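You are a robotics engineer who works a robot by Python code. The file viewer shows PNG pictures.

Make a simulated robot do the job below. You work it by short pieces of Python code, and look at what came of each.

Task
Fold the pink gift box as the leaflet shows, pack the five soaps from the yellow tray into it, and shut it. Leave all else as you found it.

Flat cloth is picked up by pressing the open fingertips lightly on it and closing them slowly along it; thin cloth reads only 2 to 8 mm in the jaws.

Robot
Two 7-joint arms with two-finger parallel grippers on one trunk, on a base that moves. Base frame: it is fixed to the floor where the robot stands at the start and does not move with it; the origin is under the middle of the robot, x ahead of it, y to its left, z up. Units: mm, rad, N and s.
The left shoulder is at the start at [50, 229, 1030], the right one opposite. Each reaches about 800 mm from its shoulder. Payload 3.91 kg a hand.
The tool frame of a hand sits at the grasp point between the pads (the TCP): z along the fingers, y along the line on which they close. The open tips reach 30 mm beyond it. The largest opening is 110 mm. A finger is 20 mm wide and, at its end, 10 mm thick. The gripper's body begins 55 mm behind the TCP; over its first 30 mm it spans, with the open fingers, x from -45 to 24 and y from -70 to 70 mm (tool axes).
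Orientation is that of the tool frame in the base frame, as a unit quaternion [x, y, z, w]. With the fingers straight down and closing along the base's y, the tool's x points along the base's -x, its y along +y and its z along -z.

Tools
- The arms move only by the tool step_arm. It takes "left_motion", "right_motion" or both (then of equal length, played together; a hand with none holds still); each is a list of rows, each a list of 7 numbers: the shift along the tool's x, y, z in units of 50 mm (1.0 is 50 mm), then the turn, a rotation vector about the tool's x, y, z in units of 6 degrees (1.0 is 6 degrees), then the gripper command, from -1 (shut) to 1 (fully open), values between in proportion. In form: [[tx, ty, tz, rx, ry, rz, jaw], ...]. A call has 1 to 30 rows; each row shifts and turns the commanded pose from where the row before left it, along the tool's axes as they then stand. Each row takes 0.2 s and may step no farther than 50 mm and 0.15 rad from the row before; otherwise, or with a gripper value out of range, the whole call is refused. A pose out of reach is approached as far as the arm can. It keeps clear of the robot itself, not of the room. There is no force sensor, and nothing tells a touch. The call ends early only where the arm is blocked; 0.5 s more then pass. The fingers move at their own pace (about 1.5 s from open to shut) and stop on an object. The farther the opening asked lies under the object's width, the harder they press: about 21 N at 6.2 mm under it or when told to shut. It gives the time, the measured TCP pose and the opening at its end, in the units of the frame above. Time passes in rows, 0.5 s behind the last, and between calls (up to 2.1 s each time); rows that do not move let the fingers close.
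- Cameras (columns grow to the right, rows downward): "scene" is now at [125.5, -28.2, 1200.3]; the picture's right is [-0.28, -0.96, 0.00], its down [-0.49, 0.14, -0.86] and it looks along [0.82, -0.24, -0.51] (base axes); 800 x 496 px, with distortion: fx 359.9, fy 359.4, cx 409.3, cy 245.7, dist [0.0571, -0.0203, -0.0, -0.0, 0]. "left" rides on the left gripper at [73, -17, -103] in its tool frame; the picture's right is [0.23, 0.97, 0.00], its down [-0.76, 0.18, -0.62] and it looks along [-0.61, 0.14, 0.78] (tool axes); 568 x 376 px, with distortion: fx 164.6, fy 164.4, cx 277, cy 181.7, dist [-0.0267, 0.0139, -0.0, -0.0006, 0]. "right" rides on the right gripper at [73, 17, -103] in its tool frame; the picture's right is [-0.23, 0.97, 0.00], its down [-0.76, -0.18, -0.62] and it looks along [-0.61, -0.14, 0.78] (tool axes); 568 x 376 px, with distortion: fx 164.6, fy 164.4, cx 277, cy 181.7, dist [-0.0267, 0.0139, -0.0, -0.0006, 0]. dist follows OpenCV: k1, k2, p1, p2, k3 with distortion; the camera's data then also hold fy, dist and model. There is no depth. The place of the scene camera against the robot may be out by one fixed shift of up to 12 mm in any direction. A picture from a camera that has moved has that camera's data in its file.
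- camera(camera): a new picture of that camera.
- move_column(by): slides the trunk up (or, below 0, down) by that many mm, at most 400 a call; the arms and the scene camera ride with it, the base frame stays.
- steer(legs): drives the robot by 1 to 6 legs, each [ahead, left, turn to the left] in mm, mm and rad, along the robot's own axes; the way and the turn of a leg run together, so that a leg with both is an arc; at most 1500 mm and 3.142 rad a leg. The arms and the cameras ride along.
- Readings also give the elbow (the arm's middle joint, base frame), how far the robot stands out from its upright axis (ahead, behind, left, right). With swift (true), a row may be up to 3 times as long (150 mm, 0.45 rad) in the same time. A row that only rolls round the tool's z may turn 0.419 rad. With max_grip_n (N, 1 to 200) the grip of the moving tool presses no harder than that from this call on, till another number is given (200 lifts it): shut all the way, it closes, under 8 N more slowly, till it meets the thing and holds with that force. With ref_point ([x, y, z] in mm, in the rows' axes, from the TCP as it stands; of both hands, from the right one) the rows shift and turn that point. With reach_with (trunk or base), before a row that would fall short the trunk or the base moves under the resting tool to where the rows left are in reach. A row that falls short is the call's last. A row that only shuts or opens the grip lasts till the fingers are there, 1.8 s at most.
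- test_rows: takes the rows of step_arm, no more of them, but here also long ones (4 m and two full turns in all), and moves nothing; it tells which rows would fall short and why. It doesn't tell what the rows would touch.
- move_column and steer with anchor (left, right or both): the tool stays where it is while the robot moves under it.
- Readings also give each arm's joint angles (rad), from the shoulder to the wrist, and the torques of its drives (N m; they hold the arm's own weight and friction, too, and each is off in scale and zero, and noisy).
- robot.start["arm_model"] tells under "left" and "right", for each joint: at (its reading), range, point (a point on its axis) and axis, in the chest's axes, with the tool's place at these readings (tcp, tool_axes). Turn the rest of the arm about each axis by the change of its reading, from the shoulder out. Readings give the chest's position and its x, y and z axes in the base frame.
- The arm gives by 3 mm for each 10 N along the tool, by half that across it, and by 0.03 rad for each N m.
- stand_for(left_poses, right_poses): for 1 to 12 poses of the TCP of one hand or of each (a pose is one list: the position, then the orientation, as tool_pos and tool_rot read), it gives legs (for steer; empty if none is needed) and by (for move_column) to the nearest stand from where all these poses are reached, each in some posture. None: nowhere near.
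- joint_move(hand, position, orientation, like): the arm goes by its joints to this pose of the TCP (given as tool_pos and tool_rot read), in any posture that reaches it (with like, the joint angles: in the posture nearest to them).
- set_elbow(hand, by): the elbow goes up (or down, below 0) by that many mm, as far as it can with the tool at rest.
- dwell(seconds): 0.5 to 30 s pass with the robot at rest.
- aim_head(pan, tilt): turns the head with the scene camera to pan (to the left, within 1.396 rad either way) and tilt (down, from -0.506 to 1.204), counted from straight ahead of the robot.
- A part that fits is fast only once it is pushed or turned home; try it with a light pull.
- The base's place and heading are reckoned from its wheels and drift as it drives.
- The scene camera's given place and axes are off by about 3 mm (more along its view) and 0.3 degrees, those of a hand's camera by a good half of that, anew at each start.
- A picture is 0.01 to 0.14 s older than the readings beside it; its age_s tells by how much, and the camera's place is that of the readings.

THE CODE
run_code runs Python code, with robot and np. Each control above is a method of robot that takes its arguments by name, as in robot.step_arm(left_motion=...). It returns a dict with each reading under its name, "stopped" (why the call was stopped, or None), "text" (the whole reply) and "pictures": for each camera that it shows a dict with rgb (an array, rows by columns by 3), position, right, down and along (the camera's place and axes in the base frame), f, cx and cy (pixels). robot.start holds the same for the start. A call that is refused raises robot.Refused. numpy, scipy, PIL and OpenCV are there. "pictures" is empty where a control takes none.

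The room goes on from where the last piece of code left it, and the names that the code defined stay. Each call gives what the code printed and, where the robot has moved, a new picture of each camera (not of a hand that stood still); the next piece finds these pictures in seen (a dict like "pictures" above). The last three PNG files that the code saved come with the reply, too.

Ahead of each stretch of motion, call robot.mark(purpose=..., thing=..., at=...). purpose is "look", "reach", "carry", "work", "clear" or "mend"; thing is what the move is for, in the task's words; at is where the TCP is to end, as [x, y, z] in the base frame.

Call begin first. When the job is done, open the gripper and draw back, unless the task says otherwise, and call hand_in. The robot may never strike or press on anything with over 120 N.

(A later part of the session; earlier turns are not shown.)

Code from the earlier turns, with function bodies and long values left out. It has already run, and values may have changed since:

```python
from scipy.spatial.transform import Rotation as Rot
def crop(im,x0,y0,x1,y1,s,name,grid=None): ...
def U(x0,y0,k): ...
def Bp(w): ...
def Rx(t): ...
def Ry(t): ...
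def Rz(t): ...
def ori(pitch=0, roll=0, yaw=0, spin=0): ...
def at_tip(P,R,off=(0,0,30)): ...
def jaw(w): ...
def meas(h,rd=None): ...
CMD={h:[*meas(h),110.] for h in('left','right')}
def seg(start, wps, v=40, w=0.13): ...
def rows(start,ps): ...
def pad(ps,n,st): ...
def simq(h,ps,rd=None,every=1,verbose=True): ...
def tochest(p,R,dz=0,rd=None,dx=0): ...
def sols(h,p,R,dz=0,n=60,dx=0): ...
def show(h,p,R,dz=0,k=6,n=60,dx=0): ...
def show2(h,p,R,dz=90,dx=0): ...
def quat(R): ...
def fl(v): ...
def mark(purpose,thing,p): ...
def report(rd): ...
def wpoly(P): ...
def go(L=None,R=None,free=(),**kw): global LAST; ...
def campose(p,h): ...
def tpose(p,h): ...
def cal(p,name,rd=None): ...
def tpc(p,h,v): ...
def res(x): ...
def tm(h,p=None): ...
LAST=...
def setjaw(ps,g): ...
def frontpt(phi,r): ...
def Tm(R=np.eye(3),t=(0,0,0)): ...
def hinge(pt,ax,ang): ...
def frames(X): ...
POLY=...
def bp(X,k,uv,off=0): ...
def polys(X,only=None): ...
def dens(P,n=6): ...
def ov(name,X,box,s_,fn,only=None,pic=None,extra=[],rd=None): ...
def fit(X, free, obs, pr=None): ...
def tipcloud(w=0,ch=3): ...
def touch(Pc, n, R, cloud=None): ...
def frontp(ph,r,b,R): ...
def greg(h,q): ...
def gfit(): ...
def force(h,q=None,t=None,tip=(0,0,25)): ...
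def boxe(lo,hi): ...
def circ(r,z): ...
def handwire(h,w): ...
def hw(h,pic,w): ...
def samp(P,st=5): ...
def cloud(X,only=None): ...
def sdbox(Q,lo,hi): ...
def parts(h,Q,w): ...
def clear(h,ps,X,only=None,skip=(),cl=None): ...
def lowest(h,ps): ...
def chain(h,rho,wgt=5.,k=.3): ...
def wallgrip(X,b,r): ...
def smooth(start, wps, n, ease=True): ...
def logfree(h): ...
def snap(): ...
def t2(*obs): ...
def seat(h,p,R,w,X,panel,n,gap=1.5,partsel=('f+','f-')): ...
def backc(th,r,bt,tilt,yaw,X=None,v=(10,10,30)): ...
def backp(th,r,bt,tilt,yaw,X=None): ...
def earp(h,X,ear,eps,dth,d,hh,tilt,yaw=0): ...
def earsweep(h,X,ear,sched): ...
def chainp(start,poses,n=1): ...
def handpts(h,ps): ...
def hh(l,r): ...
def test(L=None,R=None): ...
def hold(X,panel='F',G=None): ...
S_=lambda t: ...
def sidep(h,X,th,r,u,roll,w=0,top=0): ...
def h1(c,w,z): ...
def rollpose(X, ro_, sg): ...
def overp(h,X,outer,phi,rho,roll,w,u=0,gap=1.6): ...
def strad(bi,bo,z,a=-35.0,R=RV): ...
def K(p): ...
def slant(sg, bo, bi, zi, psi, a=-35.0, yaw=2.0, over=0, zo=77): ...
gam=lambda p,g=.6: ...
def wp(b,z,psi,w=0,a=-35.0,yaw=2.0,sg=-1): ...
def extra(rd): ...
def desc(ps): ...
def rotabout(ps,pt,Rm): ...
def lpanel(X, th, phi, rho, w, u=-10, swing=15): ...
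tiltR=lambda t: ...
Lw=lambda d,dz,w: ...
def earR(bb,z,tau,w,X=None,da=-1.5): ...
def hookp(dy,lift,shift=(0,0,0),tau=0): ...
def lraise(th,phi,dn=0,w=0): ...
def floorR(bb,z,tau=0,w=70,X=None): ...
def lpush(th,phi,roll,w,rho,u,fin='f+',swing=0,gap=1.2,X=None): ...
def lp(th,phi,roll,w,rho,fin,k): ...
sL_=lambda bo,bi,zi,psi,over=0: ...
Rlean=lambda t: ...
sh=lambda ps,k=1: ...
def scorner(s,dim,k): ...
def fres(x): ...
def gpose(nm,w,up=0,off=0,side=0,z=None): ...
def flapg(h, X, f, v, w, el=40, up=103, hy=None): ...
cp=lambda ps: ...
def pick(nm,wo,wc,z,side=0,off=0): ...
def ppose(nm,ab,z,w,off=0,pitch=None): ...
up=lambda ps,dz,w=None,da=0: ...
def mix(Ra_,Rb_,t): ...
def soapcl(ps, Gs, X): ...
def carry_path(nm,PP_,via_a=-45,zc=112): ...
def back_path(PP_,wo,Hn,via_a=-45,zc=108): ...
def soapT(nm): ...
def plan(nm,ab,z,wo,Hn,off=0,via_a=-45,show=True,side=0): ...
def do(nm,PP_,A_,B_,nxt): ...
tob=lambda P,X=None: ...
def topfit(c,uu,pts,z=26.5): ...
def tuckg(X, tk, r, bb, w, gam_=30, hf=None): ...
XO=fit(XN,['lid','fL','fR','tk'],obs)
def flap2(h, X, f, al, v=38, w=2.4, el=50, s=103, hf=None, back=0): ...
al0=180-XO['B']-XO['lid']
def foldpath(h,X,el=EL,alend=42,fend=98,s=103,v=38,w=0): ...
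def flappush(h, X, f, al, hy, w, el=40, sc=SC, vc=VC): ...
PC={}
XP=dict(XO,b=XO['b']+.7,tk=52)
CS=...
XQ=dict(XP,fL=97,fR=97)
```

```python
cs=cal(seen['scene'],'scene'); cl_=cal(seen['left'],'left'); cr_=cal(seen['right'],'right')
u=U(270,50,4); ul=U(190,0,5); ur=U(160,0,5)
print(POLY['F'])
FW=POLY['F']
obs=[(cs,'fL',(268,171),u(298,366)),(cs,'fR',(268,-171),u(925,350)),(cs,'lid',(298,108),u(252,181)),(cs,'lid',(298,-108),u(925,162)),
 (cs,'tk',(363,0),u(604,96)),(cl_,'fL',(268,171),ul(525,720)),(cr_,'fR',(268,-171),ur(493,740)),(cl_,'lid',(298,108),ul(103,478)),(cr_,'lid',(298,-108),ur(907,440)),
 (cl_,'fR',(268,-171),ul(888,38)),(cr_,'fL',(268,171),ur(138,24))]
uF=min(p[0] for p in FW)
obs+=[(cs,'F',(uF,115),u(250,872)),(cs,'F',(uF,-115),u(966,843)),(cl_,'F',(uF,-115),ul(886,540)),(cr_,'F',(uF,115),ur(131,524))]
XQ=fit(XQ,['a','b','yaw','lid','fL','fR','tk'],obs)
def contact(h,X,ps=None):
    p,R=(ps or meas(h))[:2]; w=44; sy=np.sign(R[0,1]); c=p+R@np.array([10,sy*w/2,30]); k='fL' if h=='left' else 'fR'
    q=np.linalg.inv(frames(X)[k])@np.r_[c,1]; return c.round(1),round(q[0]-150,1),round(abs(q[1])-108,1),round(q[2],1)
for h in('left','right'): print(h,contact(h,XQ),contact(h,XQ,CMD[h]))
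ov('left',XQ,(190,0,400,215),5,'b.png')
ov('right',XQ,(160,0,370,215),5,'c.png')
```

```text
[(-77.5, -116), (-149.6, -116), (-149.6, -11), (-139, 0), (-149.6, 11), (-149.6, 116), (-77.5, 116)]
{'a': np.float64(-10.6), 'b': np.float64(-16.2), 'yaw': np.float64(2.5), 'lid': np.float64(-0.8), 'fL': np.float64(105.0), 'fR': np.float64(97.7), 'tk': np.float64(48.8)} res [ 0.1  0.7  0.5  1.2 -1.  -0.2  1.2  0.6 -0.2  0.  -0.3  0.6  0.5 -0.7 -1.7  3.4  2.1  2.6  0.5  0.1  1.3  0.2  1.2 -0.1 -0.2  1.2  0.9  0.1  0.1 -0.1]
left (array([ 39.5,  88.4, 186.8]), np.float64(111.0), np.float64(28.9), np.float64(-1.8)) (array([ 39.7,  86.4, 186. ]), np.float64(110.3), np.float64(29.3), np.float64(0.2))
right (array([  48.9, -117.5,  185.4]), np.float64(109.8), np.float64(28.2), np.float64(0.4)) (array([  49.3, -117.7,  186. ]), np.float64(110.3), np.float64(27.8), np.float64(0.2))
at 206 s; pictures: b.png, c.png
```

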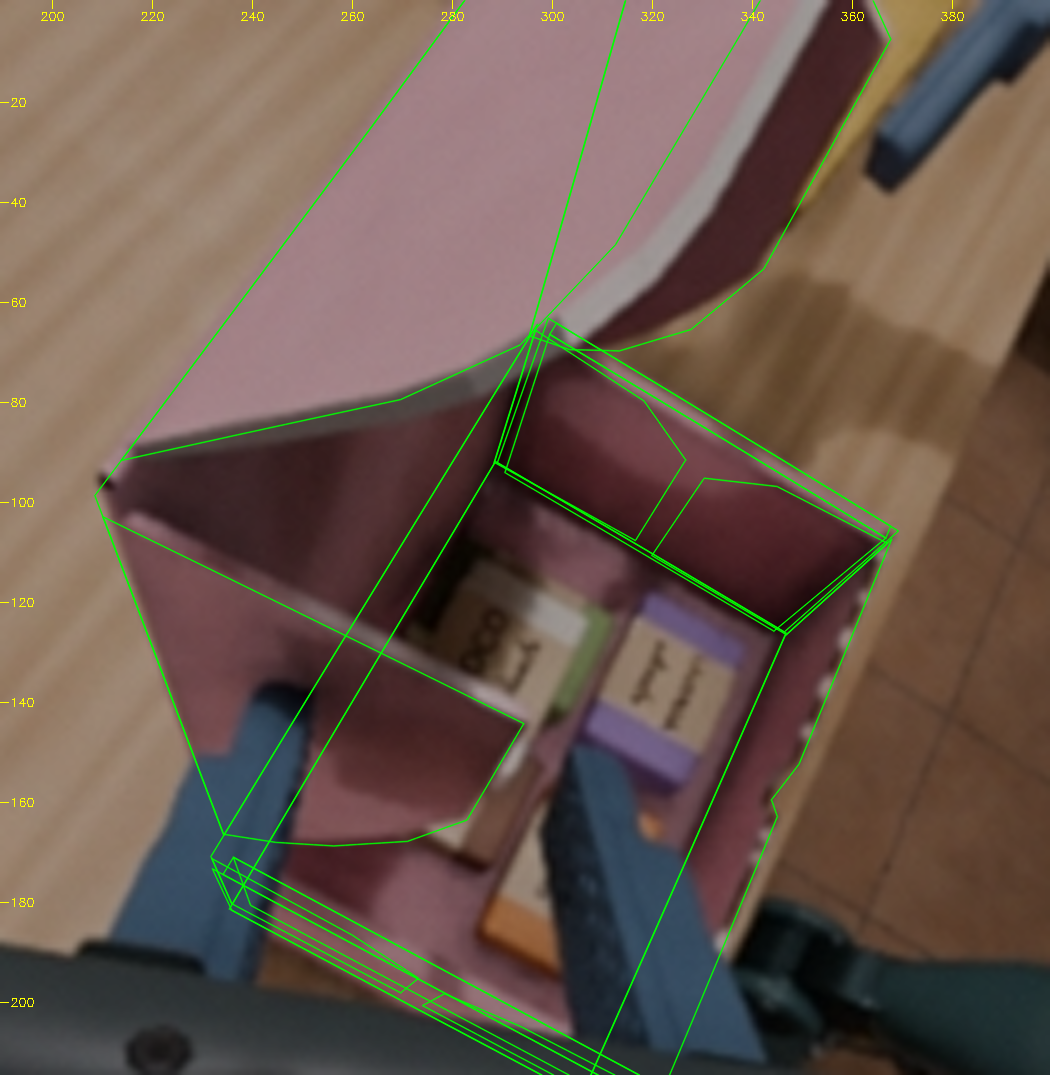

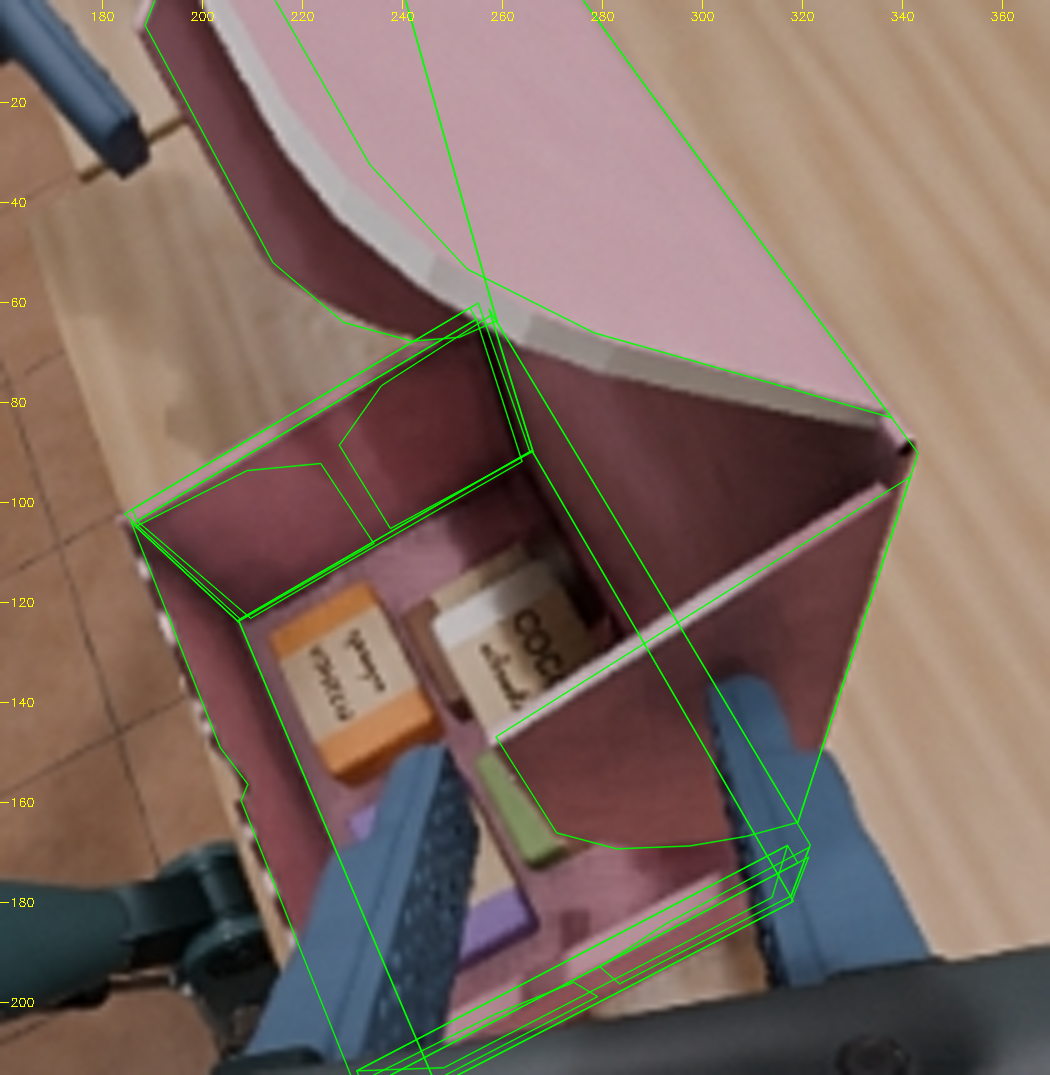

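```python
def hinge_rot(X,dal):
    T=frames(X)['lid']; o=(T@[150,0,0,1])[:3]; ax=T[:3,1]
    return o,Rot.from_rotvec(ax*np.radians(-dal)).as_matrix()
def lower(h,X,dals,ps=None):
    p,R,w=ps or CMD[h]; sy=np.sign(R[0,1]); ct=np.array([10,sy*w/2,30]); c=p+R@ct; out=[]
    for d in dals:
        o,Q=hinge_rot(X,d); out.append((o+Q@(c-o)-R@ct,R,w))
    return out
alQ=180-XQ['B']-XQ['lid']; print(alQ)
dals=np.array([2,7,13,20,27,33,38,40])
LD={h:lower(h,XQ,dals) for h in('left','right')}
print([desc(p)[0] for p in LD['left']])
Xe=dict(XQ,lid=XQ['lid']+40); print(contact('left',Xe,LD['left'][-1]),contact('right',Xe,LD['right'][-1]))
if LD['left'][-1][0][0]<CMD['left'][0][0]-30 and LD['left'][-1][0][2]<CMD['left'][0][2]:
    mark('work','pink gift box: lower the lid with the flaps inside',LD['right'][-1][0])
    rd=go(L=LD['left'],R=LD['right']); print(force('left'),force('right'))
```

```text
92.02092885384263
[[12.9, 84.5, 177.4], [3.5, 84.0, 174.6], [-7.6, 83.6, 170.0], [-19.7, 83.0, 163.3], [-31.0, 82.5, 155.2], [-39.8, 82.2, 147.2], [-46.5, 81.9, 139.8], [-48.9, 81.8, 136.7]]
(array([-26.1,  83.5, 144.4]), np.float64(110.3), np.float64(29.3), np.float64(0.2)) (array([ -16.6, -120.6,  144.8]), np.float64(110.3), np.float64(27.8), np.float64(0.2))
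t 207.7 stopped None
left tcp [-57.5 103.7 156.5] err [-0.4  0.4  0.5] rot [-0.2  0.2  0. ] w 43.6 q [ 1.13  1.04 -1.17  2.11 -1.54  0.84 -0.26] tau [9.24, 1.32, 6.03, 3.04, 0.31, -0.62, -0.13]
right tcp [ -46.5 -143.2  156.1] err [-0.9 -0.1 -0.4] rot [-0.1  0.2  0.2] w 43.9 q [ 0.5   0.43 -0.12  2.01  1.31 -1.71  2.58] tau [10.69, 2.81, 3.11, 3.1, 0.46, 0.42, -0.1]
[ 0.2 -0.4 -0.4] [-0.4  0.1  0.9]
at 208 s; pictures: scene, right, left
```

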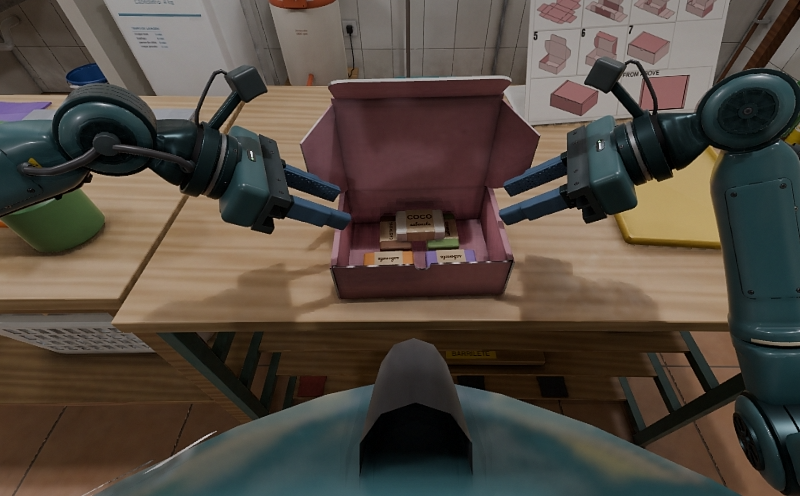

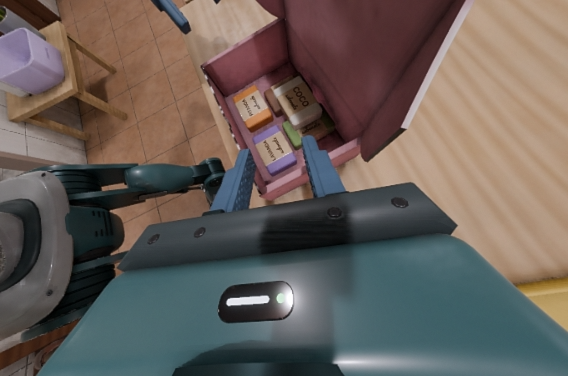

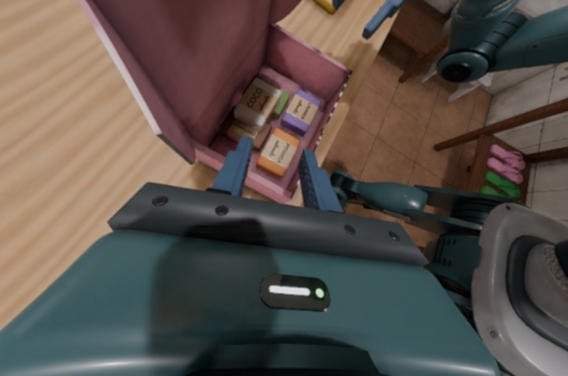

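```python
OLDP=dict(scene=cs,left=cl_,right=cr_)
XR=dict(XQ,fL=52,fR=48,lid=1.5)
ov('scene',XR,(270,50,570,310),4,'a.png')
crop(gam(seen['left'],.6),130,0,370,210,5,'b.png',grid=20)
crop(gam(seen['right'],.6),190,0,430,210,5,'c.png',grid=20)
```

```text
at 208 s; pictures: a.png, b.png, c.png
```

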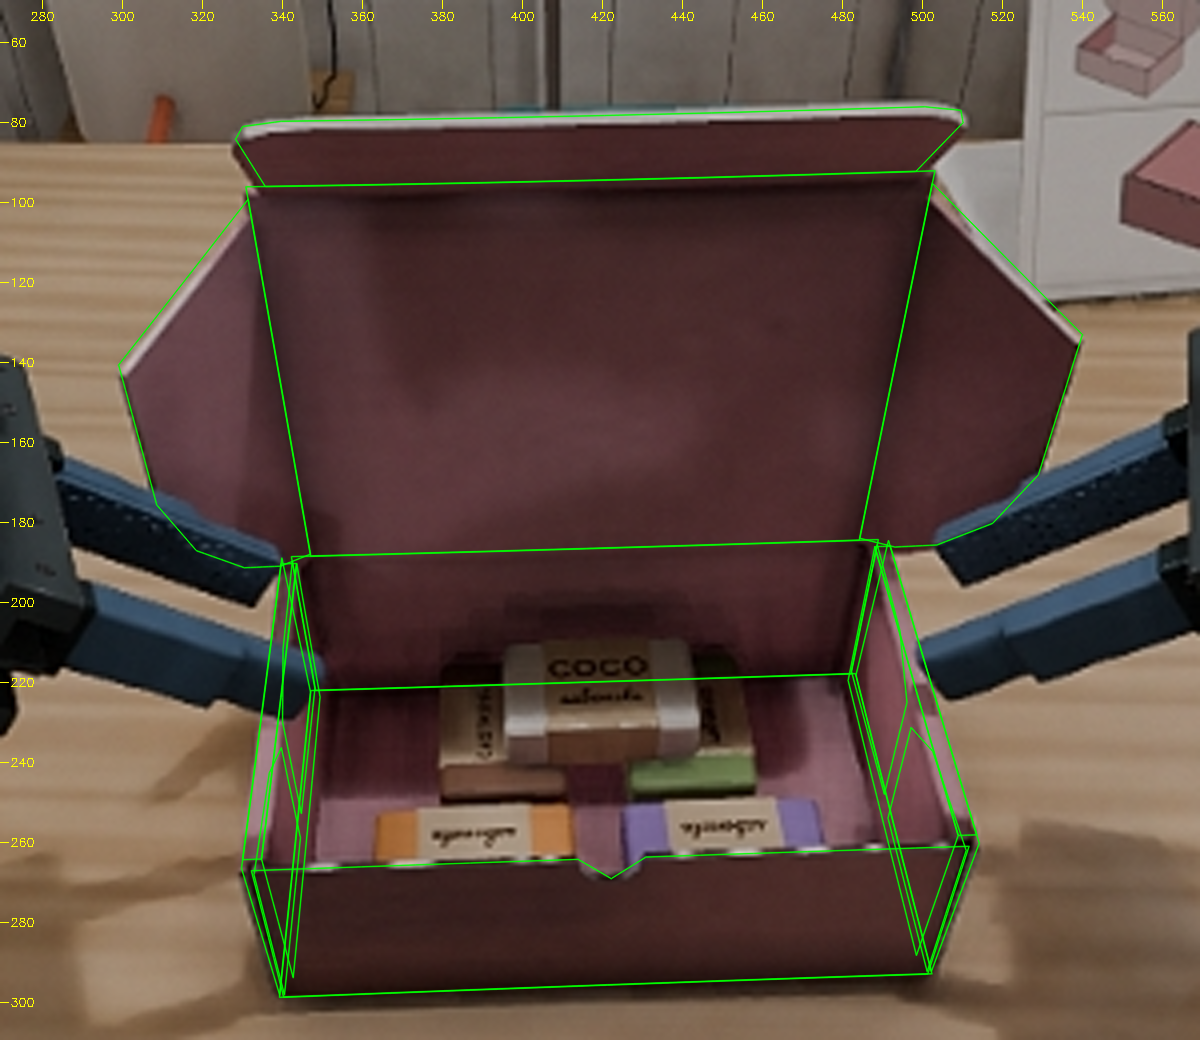

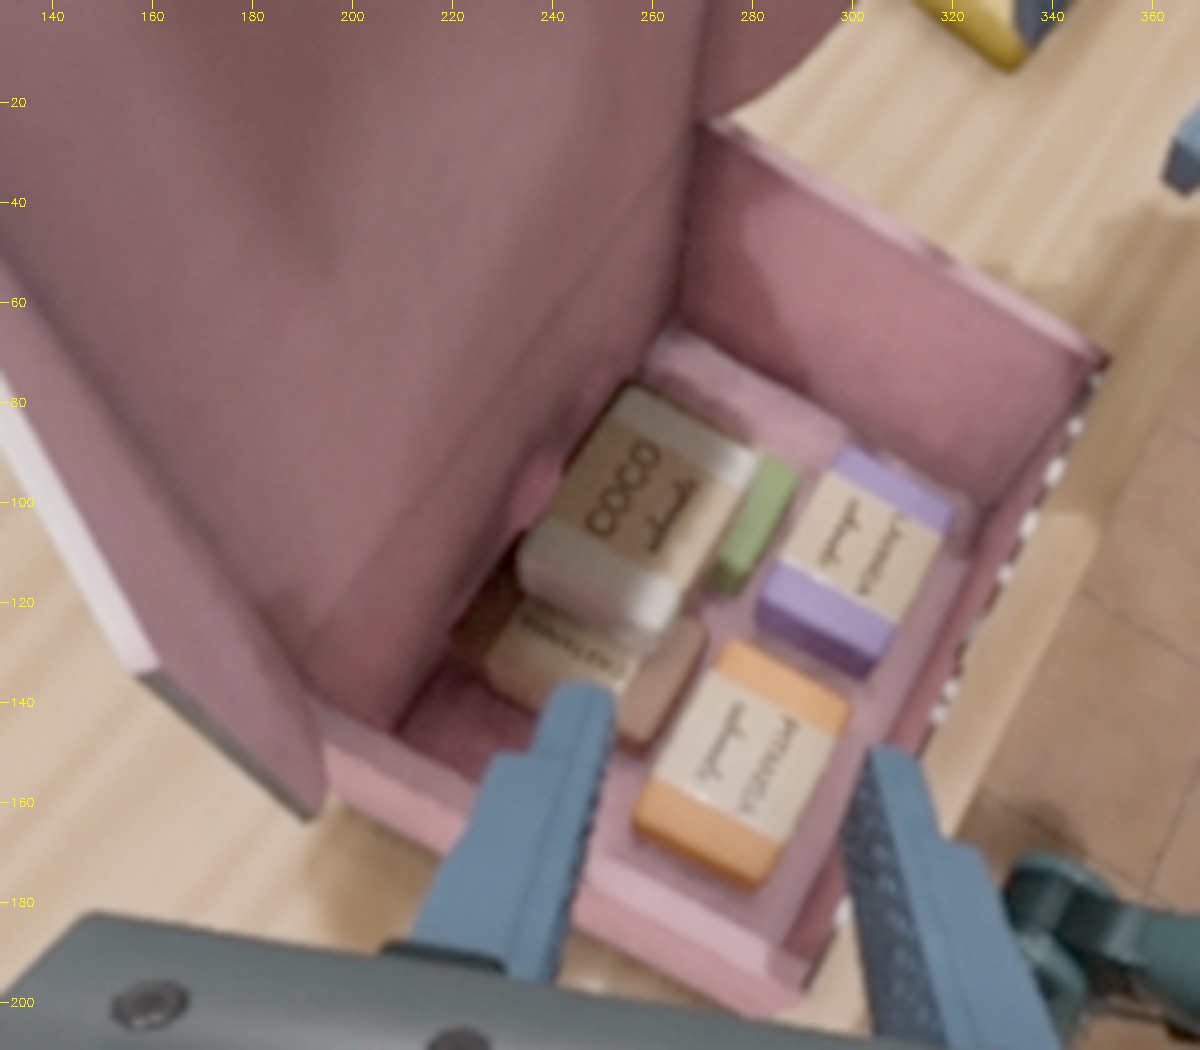

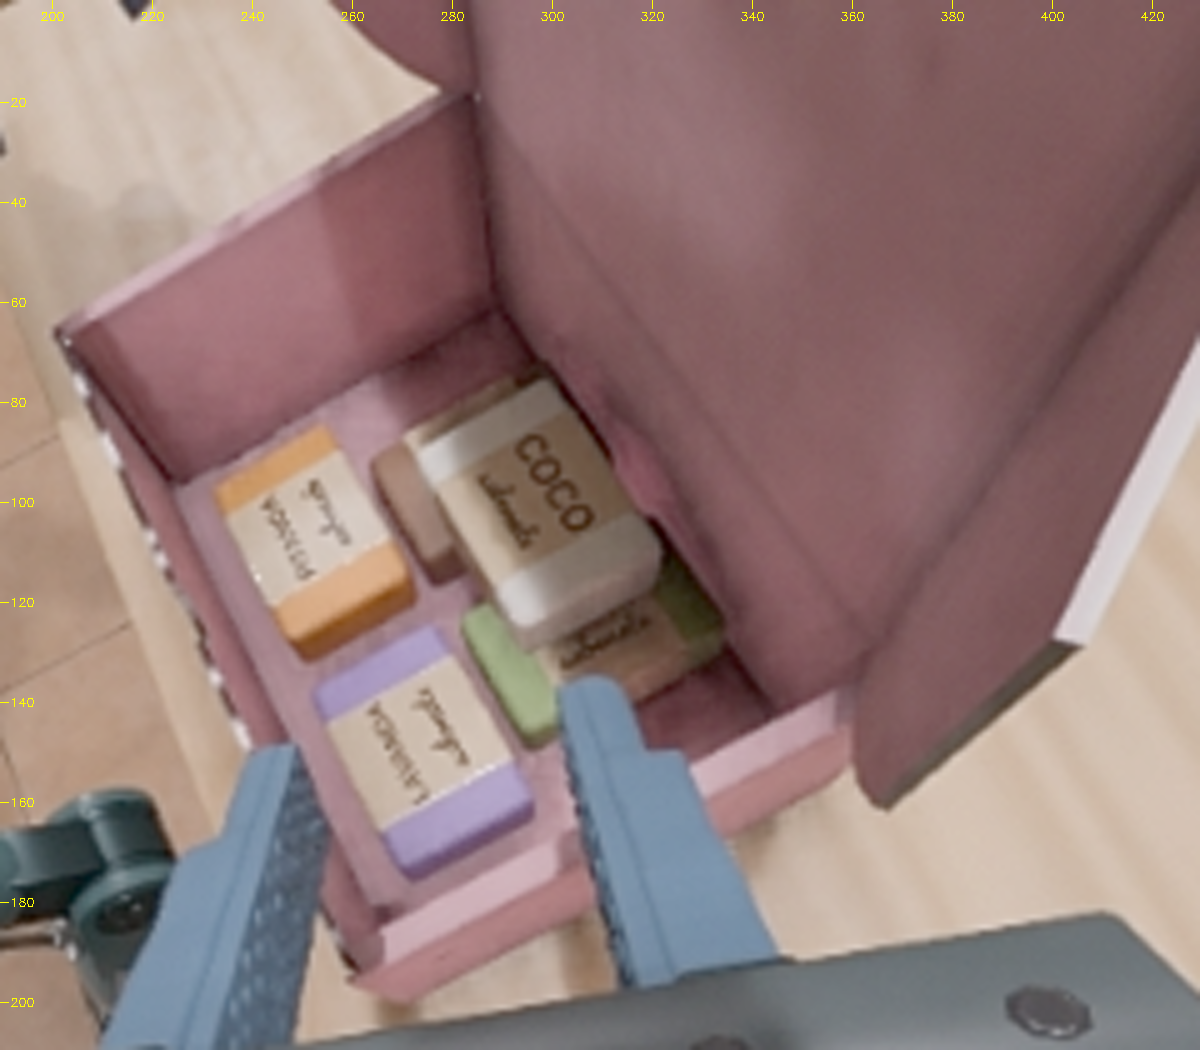

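```python
cs=cal(seen['scene'],'scene'); cl_=cal(seen['left'],'left'); cr_=cal(seen['right'],'right')
u=U(270,50,4); ul=U(130,0,5); ur=U(190,0,5)
obs=[(cs,'fL',(268,171),u(122,372)),(cs,'fR',(268,-171),u(1079,341)),(cs,'lid',(298,108),u(250,190)),(cs,'lid',(298,-108),u(932,174)),
 (cs,'tk',(363,0),u(600,115)),(cl_,'fL',(268,171),ul(148,676)),(cr_,'fR',(268,-171),ur(1070,643)),(cl_,'fL',(215,171),ul(310,818)),(cr_,'fR',(215,-171),ur(888,805)),
 (cs,'F',(uF,116),u(247,870)),(cs,'F',(uF,-116),u(972,843)),(cl_,'F',(uF,-116),ul(1103,362)),(cr_,'F',(uF,116),ur(62,333))]
XR=fit(XR,['a','b','yaw','lid','fL','fR','tk'],obs); alR=180-XR['B']-XR['lid']; print(alR)
def tipc(w,sy): return np.array([[x,sy*(w/2+y),30.] for x in(-10,10) for y in(0,9)])
def vee(h,X,f,al,psi,hy=-18,el=32,w=42,s=108,gap=0,v=None):
    # front finger on the flap's outer face; back finger 'gap' off the lid's top (or front contact at v)
    sg=1 if h=='left' else -1; n_='L' if sg>0 else 'R'
    Xe=dict(X,lid=180-al-X['B'],**{'f'+n_:f}); TT=frames(Xe); T=TT['f'+n_]; TL=TT['lid']
    R=Rz(X['yaw'])@Ry(-psi)@Rz(sg*hy)@ori(roll=-sg*(90-el),yaw=0,spin=sg*90)
    sy=np.sign((Rz(sg*hy)@ori(roll=-sg*(90-el),yaw=0,spin=sg*90))[0,1])
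    cf=tipc(w,-sy)@R.T; cb=tipc(w,sy)@R.T
    nf=T[:3,2]; nl=TL[:3,2]; es=TL[:3,0]; o=(T@[150,sg*108,0,1])[:3]
    c1=cf[np.argmax(cf@nf)]; c2=cb[np.argmax(cb@nl)]
    A=[nf,es]; b_=[nf@(o-c1)-1.3,es@(o-c1)+s]
    if v is None: A.append(nl); b_.append(nl@(o-c2)-1.3-gap)
    else: ev=sg*T[:3,1]; A.append(ev); b_.append(ev@(o-c1)+v)
    p=np.linalg.solve(np.array(A),np.array(b_))
    info=dict(v=round(sg*T[:3,1]@(p+c1-o),1),d=round(-sg*TL[:3,1]@(p+c2-o),1),sb=round(es@(p+c2-o),1),gap=round(-nl@(p+c2-o)-1.3,1))
    return (p,R,w),Xe,info
for psi0,psi1,el in((0,56,32),(12,42,32),(5,35,25)):
    VP={}
    for h in('left','right'):
        f0=XR['fL' if h=='left' else 'fR']
        ps=[vee(h,XR,f,alR,psi0,el=el,v=34)[0] for f in np.linspace(f0-15,103,6)]
        ps+=[vee(h,XR,103,al,psi0+(psi1-psi0)*t,el=el)[0] for al,t in zip(np.linspace(alR-3,34,9),np.linspace(0,1,9))]
        VP[h]=ps
    print('---',psi0,psi1,el)
    for al,t in((alR,0),(60,.5),(34,1)):
        l,Xe,inf=vee('left',XR,101,al,psi0+(psi1-psi0)*t,el=el); print(round(al),inf,clear('left',l,Xe)[:4],lowest('left',l))
    o=simq('right',VP['right'],every=7); o=simq('left',VP['left'],every=7)
    test(seg(CMD['left'],[VP['left'][0]])+VP['left'],seg(CMD['right'],[VP['right'][0]])+VP['right'])
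```

```text
{'a': np.float64(-11.3), 'b': np.float64(-15.6), 'yaw': np.float64(2.5), 'lid': np.float64(3.4), 'fL': np.float64(56.3), 'fR': np.float64(50.5), 'tk': np.float64(45.3)} res [ 1.1  2.8 -0.5  2.3 -2.1  1.4  1.   1.3  0.8 -0.  -0.4 -0.9  0.2 -0.5 -1.3 -0.5  1.  -0.8  0.5  0.5 -1.2  1.1  2.  -1.1 -1.6  0.2]
87.82257305645464
--- 0 56 32
88 {'v': np.float64(39.1), 'd': np.float64(19.2), 'sb': np.float64(106.5), 'gap': np.float64(-0.0)} [(2.2, 'f-', 'lid'), (2.4, 'f+', 'fL'), (6.7, 'f-', 'fL'), (29.8, 'f-', 'tk')] {'body': 183, 'cam': 291, 'wrist': 237, 'tip': np.float64(164.3)}
60 {'v': np.float64(39.1), 'd': np.float64(19.2), 'sb': np.float64(106.6), 'gap': np.float64(-0.0)} [(2.2, 'f-', 'lid'), (2.4, 'f+', 'fL'), (6.8, 'f-', 'fL'), (29.6, 'f-', 'tk')] {'body': 160, 'cam': 273, 'wrist': 230, 'tip': np.float64(132.4)}
34 {'v': np.float64(39.1), 'd': np.float64(19.2), 'sb': np.float64(108.0), 'gap': np.float64(0.0)} [(2.2, 'f-', 'lid'), (2.4, 'f+', 'fL'), (7.2, 'f-', 'fL'), (12.3, 'f+', 'sL')] {'body': 107, 'cam': 207, 'wrist': 177, 'tip': np.float64(90.0)}
0 [ 1.27  0.34 -0.6   0.65  1.74 -1.94  1.61] 0.0 elbow [ 338. -321.  -71.] wrist [ 634. -315.  -19.]
7 [ 1.04  0.45 -0.54  1.19  1.78 -1.79  1.8 ] 0.0 elbow [ 303. -354. -130.] wrist [ 574. -285.  -20.]
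14 [ 0.45  0.69 -0.33  1.95  1.52 -1.23  1.32] 0.0 elbow [ 174. -421. -210.] wrist [ 412. -291.  -80.]
0 [ 1.32  0.55 -1.07  0.94 -0.95  1.62 -1.42] 0.0 elbow [318. 375. -59.] wrist [607. 301. -19.]
7 [ 1.23  0.67 -1.06  1.34 -1.    1.4  -1.33] 0.0 elbow [292. 408. -76.] wrist [552. 268. -20.]
14 [ 0.9   1.04 -1.05  2.05 -1.52  0.67 -1.6 ] 0.0 elbow [192. 487. -99.] wrist [389. 261. -80.]
20 every row is in reach
--- 12 42 32
88 {'v': np.float64(38.5), 'd': np.float64(19.1), 'sb': np.float64(114.8), 'gap': np.float64(-0.0)} [(2.1, 'f-', 'lid'), (2.6, 'f+', 'fL'), (5.2, 'f-', 'fL'), (20.6, 'f-', 'tk')] {'body': 189, 'cam': 302, 'wrist': 251, 'tip': np.float64(164.0)}
60 {'v': np.float64(39.1), 'd': np.float64(19.2), 'sb': np.float64(105.9), 'gap': np.float64(-0.0)} [(2.1, 'f-', 'lid'), (2.4, 'f+', 'fL'), (6.5, 'f-', 'fL'), (30.4, 'f-', 'tk')] {'body': 161, 'cam': 273, 'wrist': 229, 'tip': np.float64(132.4)}
34 {'v': np.float64(37.0), 'd': np.float64(8.7), 'sb': np.float64(81.1), 'gap': np.float64(0.0)} [(1.5, 'f-', 'lid'), (2.9, 'f+', 'fL'), (4.9, 'f-', 'fL'), (12.0, 'f+', 'sL')] {'body': 113, 'cam': 223, 'wrist': 186, 'tip': np.float64(89.8)}
0 [ 1.14  0.32 -0.32  0.9   1.5  -1.94  1.58] 0.0 elbow [ 327. -319. -106.] wrist [ 610. -316.   -3.]
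7 [ 0.93  0.34 -0.27  1.31  1.53 -1.88  1.74] 0.0 elbow [ 298. -326. -160.] wrist [ 556. -285.  -11.]
14 [ 0.5   0.44 -0.16  1.82  1.41 -1.61  1.46] 0.0 elbow [ 204. -357. -238.] wrist [ 445. -290.  -71.]
0 [ 1.29  0.63 -1.04  1.13 -1.02  1.49 -1.49] 0.0 elbow [304. 397. -62.] wrist [582. 300.  -4.]
7 [ 1.22  0.72 -1.05  1.44 -1.06  1.31 -1.38] 0.0 elbow [283. 420. -76.] wrist [533. 267. -11.]
14 [ 0.96  0.97 -1.05  1.93 -1.35  0.85 -1.54] 0.0 elbow [ 211.  475. -100.] wrist [422. 263. -71.]
21 every row is in reach
--- 5 35 25
88 {'v': np.float64(39.1), 'd': np.float64(19.2), 'sb': np.float64(110.0), 'gap': np.float64(-0.0)} [(2.2, 'f-', 'lid'), (2.3, 'f+', 'fL'), (6.8, 'f-', 'fL'), (29.3, 'f-', 'tk')] {'body': 173, 'cam': 286, 'wrist': 220, 'tip': np.float64(162.8)}
60 {'v': np.float64(37.9), 'd': np.float64(10.9), 'sb': np.float64(82.8), 'gap': np.float64(-0.0)} [(1.6, 'f-', 'lid'), (2.8, 'f+', 'fL'), (5.4, 'f-', 'fL'), (32.5, 'f+', 'lid')] {'body': 149, 'cam': 264, 'wrist': 205, 'tip': np.float64(131.2)}
34 {'v': np.float64(32.3), 'd': np.float64(9.8), 'sb': np.float64(75.8), 'gap': np.float64(0.0)} [(1.9, 'f-', 'lid'), (3.1, 'f+', 'fL'), (5.5, 'f-', 'fL'), (13.6, 'f+', 'sL')] {'body': 109, 'cam': 224, 'wrist': 173, 'tip': np.float64(91.4)}
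0 [ 1.21  0.31 -0.42  0.66  1.68 -1.96  1.56] 0.0 elbow [ 335. -316.  -88.] wrist [ 631. -327.  -36.]
7 [ 0.97  0.36 -0.36  1.15  1.72 -1.86  1.75] 0.0 elbow [ 301. -333. -151.] wrist [ 578. -296.  -41.]
14 [ 0.59  0.49 -0.26  1.64  1.62 -1.62  1.46] 0.0 elbow [ 221. -369. -219.] wrist [ 481. -301.  -84.]
0 [ 1.26  0.57 -1.02  0.96 -0.9   1.58 -1.5 ] 0.001 elbow [311. 381. -72.] wrist [602. 312. -36.]
7 [ 1.17  0.67 -1.02  1.3  -0.92  1.39 -1.42] 0.0 elbow [288. 408. -90.] wrist [555. 279. -41.]
14 [ 0.93  0.9  -0.98  1.76 -1.13  1.   -1.67] 0.0 elbow [ 222.  461. -115.] wrist [458. 277. -84.]
21 every row is in reach
at 208 s; pictures: scene
```

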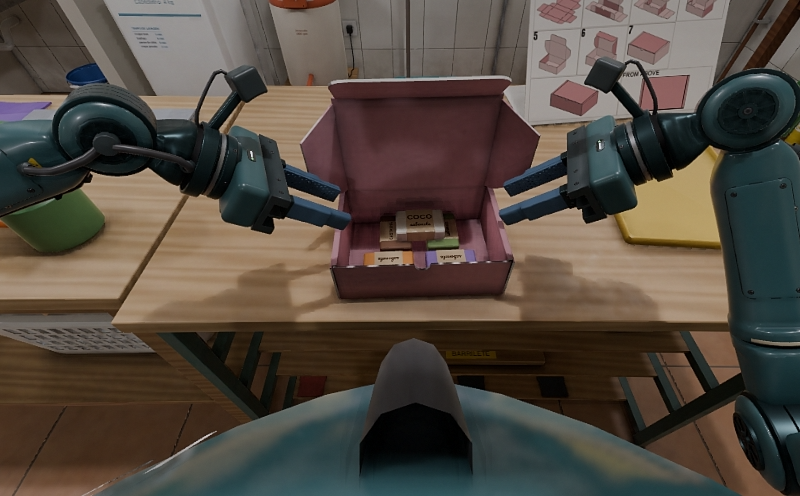

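```python
XR.update(lid=2.6,fL=54.5,fR=49.5,tk=47); alR=180-XR['B']-XR['lid']
Tb=frames(XR)['base']
def frontat(h,ab,z,hy,el,w,psi=0):
    sg=1 if h=='left' else -1
    R0=Rz(sg*hy)@ori(roll=-sg*(90-el),yaw=0,spin=sg*90); sy=np.sign(R0[0,1]); R=Rz(XR['yaw'])@Ry(-psi)@R0
    c=(Tb@[ab[0],sg*ab[1],z,1])[:3]
    return (c-R@np.array([10,-sy*w/2,30]),R,w)
psi0=90-alR
VA={};VB={}
for h in('left','right'):
    f0=XR['fL' if h=='left' else 'fR']
    p,R,w=CMD[h]; print(h,'front now',tob(p+R@np.array([10,-np.sign(R[0,1])*22,30]),XR))
    wps=[frontat(h,(-50,138),152,12,39,44),frontat(h,(-22,168),165,1,36,44),frontat(h,(14,170),175,-11,33,44),frontat(h,(42,150),180,-17,32,44,psi0),vee(h,XR,f0-8,alR,psi0,w=44,v=34)[0]]
    VA[h]=smooth(CMD[h],wps,11)
    VB[h]=[vee(h,XR,f0-8+(104-f0+8)*t,alR,psi0,w=44,v=34)[0] for t in(.13,.28,.44,.6,.75,.87,.96,1)]
    for ps in VA[h]: print('  ',desc(ps)[0],clear(h,ps,XR)[:2])
    for t in(.44,.6,.75,.87,1):
        ps,Xe,inf=vee(h,XR,f0-8+(104-f0+8)*t,alR,psi0,w=44,v=34); print('  B',inf,clear(h,ps,Xe)[:3])
test(VA['left']+VB['left'],VA['right']+VB['right'])
o=simq('right',VA['right']+VB['right'],every=3)
print([ (Bp(np.array(LAST[h+'_elbow'])).round()) for h in('left','right')])
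```

```text
left front now [-52.2  85.9 142.1]
   [-49.1, 109.0, 141.3] [(25.0, 'f-', 'fL'), (52.6, 'body', 'fL')]
   [-47.6, 131.3, 146.4] [(23.4, 'f-', 'fL'), (68.8, 'f+', 'oL')]
   [-38.6, 148.2, 152.4] [(22.4, 'f-', 'fL'), (67.7, 'f+', 'fL')]
   [-21.9, 158.3, 158.3] [(24.6, 'f-', 'fL'), (55.2, 'f+', 'fL')]
   [-7.3, 158.1, 162.8] [(23.2, 'f-', 'fL'), (43.4, 'f+', 'fL')]
   [7.5, 157.5, 166.5] [(28.2, 'f-', 'fL'), (33.0, 'f+', 'fL')]
   [23.2, 155.4, 170.2] [(24.8, 'f+', 'fL'), (33.7, 'f-', 'fL')]
   [40.0, 142.1, 173.7] [(13.8, 'f+', 'fL'), (30.4, 'f-', 'fL')]
   [52.5, 130.8, 174.4] [(10.4, 'f+', 'fL'), (27.1, 'f-', 'fL')]
   [61.2, 122.1, 174.4] [(8.4, 'f+', 'fL'), (25.8, 'f-', 'fL')]
   [66.9, 115.8, 174.4] [(6.1, 'f+', 'fL'), (26.4, 'f+', 'lid')]
  B {'v': np.float64(34.0), 'd': np.float64(4.5), 'sb': np.float64(108.0), 'gap': np.float64(17.2)} [(2.2, 'f+', 'fL'), (18.7, 'f-', 'lid'), (19.1, 'f-', 'fL')]
  B {'v': np.float64(34.0), 'd': np.float64(7.0), 'sb': np.float64(108.0), 'gap': np.float64(7.2)} [(2.3, 'f+', 'fL'), (8.8, 'f-', 'lid'), (10.2, 'f-', 'fL')]
  B {'v': np.float64(34.0), 'd': np.float64(12.1), 'sb': np.float64(108.0), 'gap': np.float64(6.6)} [(2.4, 'f+', 'fL'), (8.2, 'f-', 'lid'), (11.2, 'f-', 'fL')]
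  B {'v': np.float64(34.0), 'd': np.float64(16.2), 'sb': np.float64(108.0), 'gap': np.float64(6.6)} [(2.4, 'f+', 'fL'), (8.2, 'f-', 'lid'), (12.5, 'f-', 'fL')]
  B {'v': np.float64(34.0), 'd': np.float64(20.6), 'sb': np.float64(108.0), 'gap': np.float64(7.2)} [(2.4, 'f+', 'fL'), (8.8, 'f-', 'lid'), (14.5, 'f-', 'fL')]
right front now [-51.9 -91.2 142.5]
   [-38.3, -147.4, 142.0] [(28.8, 'f+', 'fR'), (53.8, 'body', 'fR')]
   [-33.7, -167.5, 147.3] [(25.8, 'f+', 'fR'), (70.0, 'body', 'fR')]
   [-21.7, -182.1, 153.2] [(20.4, 'f+', 'fR'), (68.4, 'f-', 'fR')]
   [-4.9, -189.7, 158.8] [(20.1, 'f+', 'fR'), (55.4, 'f-', 'fR')]
   [9.6, -188.8, 163.1] [(19.0, 'f+', 'fR'), (43.2, 'f-', 'fR')]
   [24.0, -186.7, 166.7] [(24.3, 'f+', 'fR'), (31.7, 'f-', 'fR')]
   [39.0, -181.9, 170.4] [(20.7, 'f-', 'fR'), (29.7, 'f+', 'fR')]
   [54.2, -167.2, 173.8] [(8.0, 'f-', 'fR'), (28.1, 'f+', 'fR')]
   [66.1, -155.7, 174.4] [(6.4, 'f-', 'fR'), (27.3, 'f+', 'fR')]
   [74.7, -147.3, 174.5] [(6.2, 'f-', 'fR'), (27.7, 'f+', 'fR')]
   [80.6, -141.4, 174.5] [(6.1, 'f-', 'fR'), (26.9, 'f-', 'lid')]
  B {'v': np.float64(34.0), 'd': np.float64(3.0), 'sb': np.float64(108.0), 'gap': np.float64(17.8)} [(2.2, 'f-', 'fR'), (19.3, 'f+', 'lid'), (19.4, 'f+', 'fR')]
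  B {'v': np.float64(34.0), 'd': np.float64(5.8), 'sb': np.float64(108.0), 'gap': np.float64(7.4)} [(2.4, 'f-', 'fR'), (9.0, 'f+', 'lid'), (10.1, 'f+', 'fR')]
  B {'v': np.float64(34.0), 'd': np.float64(11.3), 'sb': np.float64(108.0), 'gap': np.float64(6.6)} [(2.3, 'f-', 'fR'), (8.3, 'f+', 'lid'), (11.0, 'f+', 'fR')]
  B {'v': np.float64(34.0), 'd': np.float64(15.8), 'sb': np.float64(108.0), 'gap': np.float64(6.6)} [(2.2, 'f-', 'fR'), (8.2, 'f+', 'lid'), (12.4, 'f+', 'fR')]
  B {'v': np.float64(34.0), 'd': np.float64(20.6), 'sb': np.float64(108.0), 'gap': np.float64(7.2)} [(2.2, 'f-', 'fR'), (8.8, 'f+', 'lid'), (14.5, 'f+', 'fR')]
19 every row is in reach
0 [ 0.51  0.47 -0.06  1.96  1.4  -1.75  2.49] 0.0 elbow [ 202. -369. -232.] wrist [ 414. -309.  -27.]
3 [ 0.7   0.5  -0.08  1.58  1.57 -1.9   2.18] 0.0 elbow [ 242. -376. -195.] wrist [ 486. -364.  -21.]
6 [ 1.01  0.47 -0.33  1.11  1.7  -1.96  1.86] 0.0 elbow [ 296. -364. -133.] wrist [ 574. -357.  -20.]
9 [ 1.21  0.34 -0.47  0.76  1.66 -1.96  1.65] 0.0 elbow [ 332. -324.  -88.] wrist [ 624. -319.  -17.]
12 [ 1.2   0.32 -0.47  0.78  1.66 -1.95  1.68] 0.0 elbow [ 333. -319.  -91.] wrist [ 624. -306.  -17.]
15 [ 1.13  0.34 -0.45  0.93  1.68 -1.92  1.77] 0.0 elbow [ 325. -323. -110.] wrist [ 609. -293.  -17.]
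18 [ 1.13  0.32 -0.46  0.93  1.67 -1.91  1.78] 0.0 elbow [ 326. -319. -111.] wrist [ 610. -284.  -17.]
[array([-284.,  484.,  242.]), array([-286., -362.,   70.])]
at 208 s; pictures: scene
```

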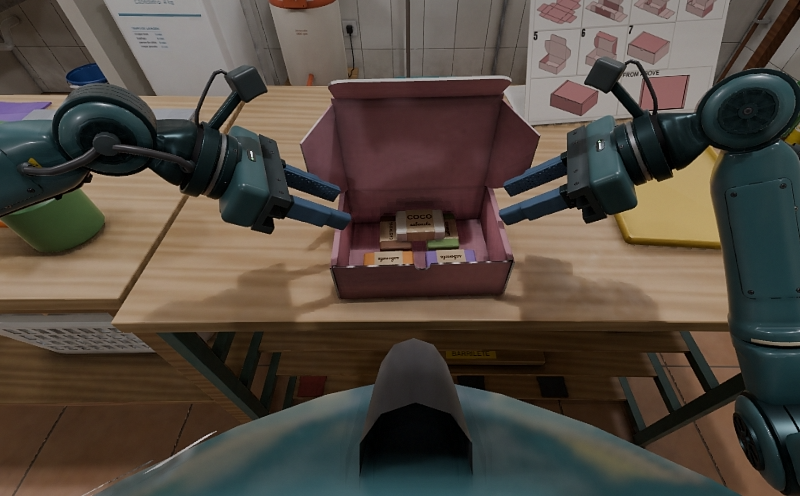

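```python
mark('mend','pink gift box: lid side flaps, new hold after the fingertips slipped',VB['right'][-1][0])
rd=go(L=VA['left']+VB['left'],R=VA['right']+VB['right']); print(force('left'),force('right'))
```

```text
t 212.0 stopped None
left tcp [ 56.1 112.4 189.8] err [-0.4  1.3 -0.3] rot [-0.1  0.2 -0.2] w 43.7 q [ 1.28  0.56 -1.06  1.1  -0.97  1.53 -1.34] tau [14.93, -2.09, 5.66, 4.85, 1.42, -0.58, -0.08]
right tcp [  67.3 -136.8  189.8] err [-0.2 -1.1 -0.3] rot [-0.1  0.1  0.1] w 44.1 q [ 1.16  0.37 -0.58  0.92  1.78 -1.86  1.76] tau [17.06, -1.04, 4.12, 4.71, 1.41, 0.48, 0.0]
[ 0.2 -4.5  0.5] [-0.1  3.7  3.1]
at 212 s; pictures: scene, right, left
```

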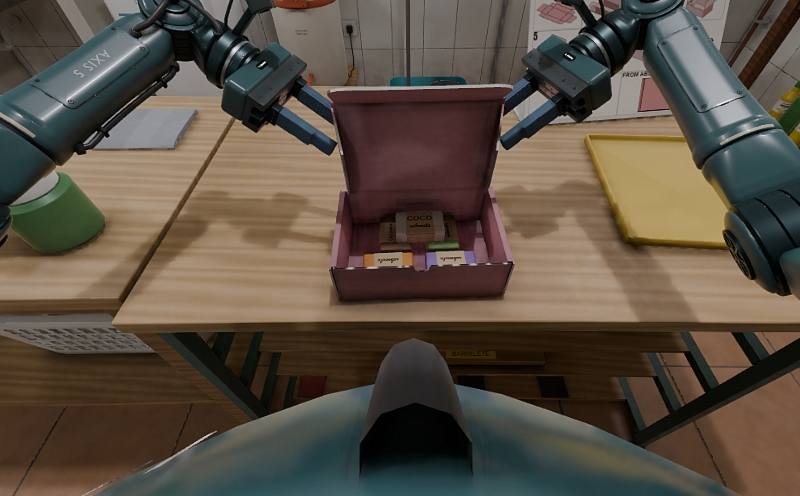

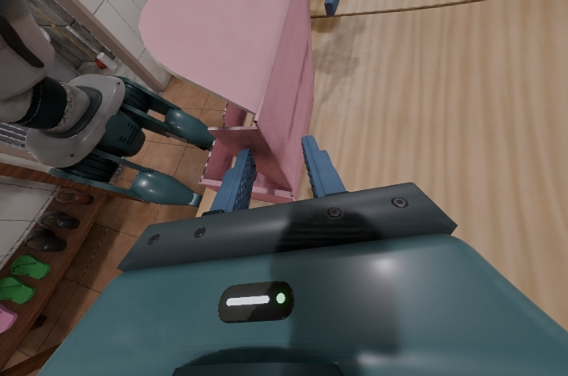

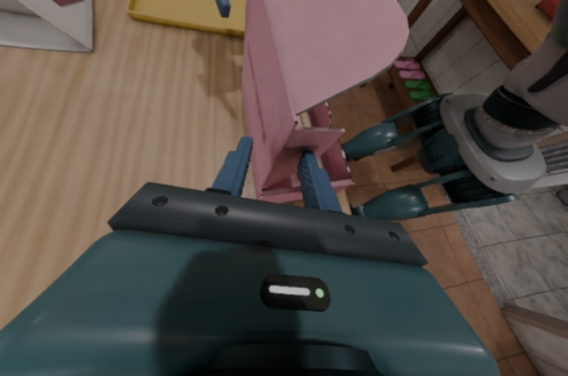

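```python
XS=dict(XR,fL=101,fR=101,lid=8)
ov('scene',XS,(270,50,570,310),4,'a.png')
ov('left',XS,(210,0,420,215),5,'b.png')
ov('right',XS,(130,0,340,215),5,'c.png')
```

```text
at 212 s; pictures: a.png, b.png, c.png
```

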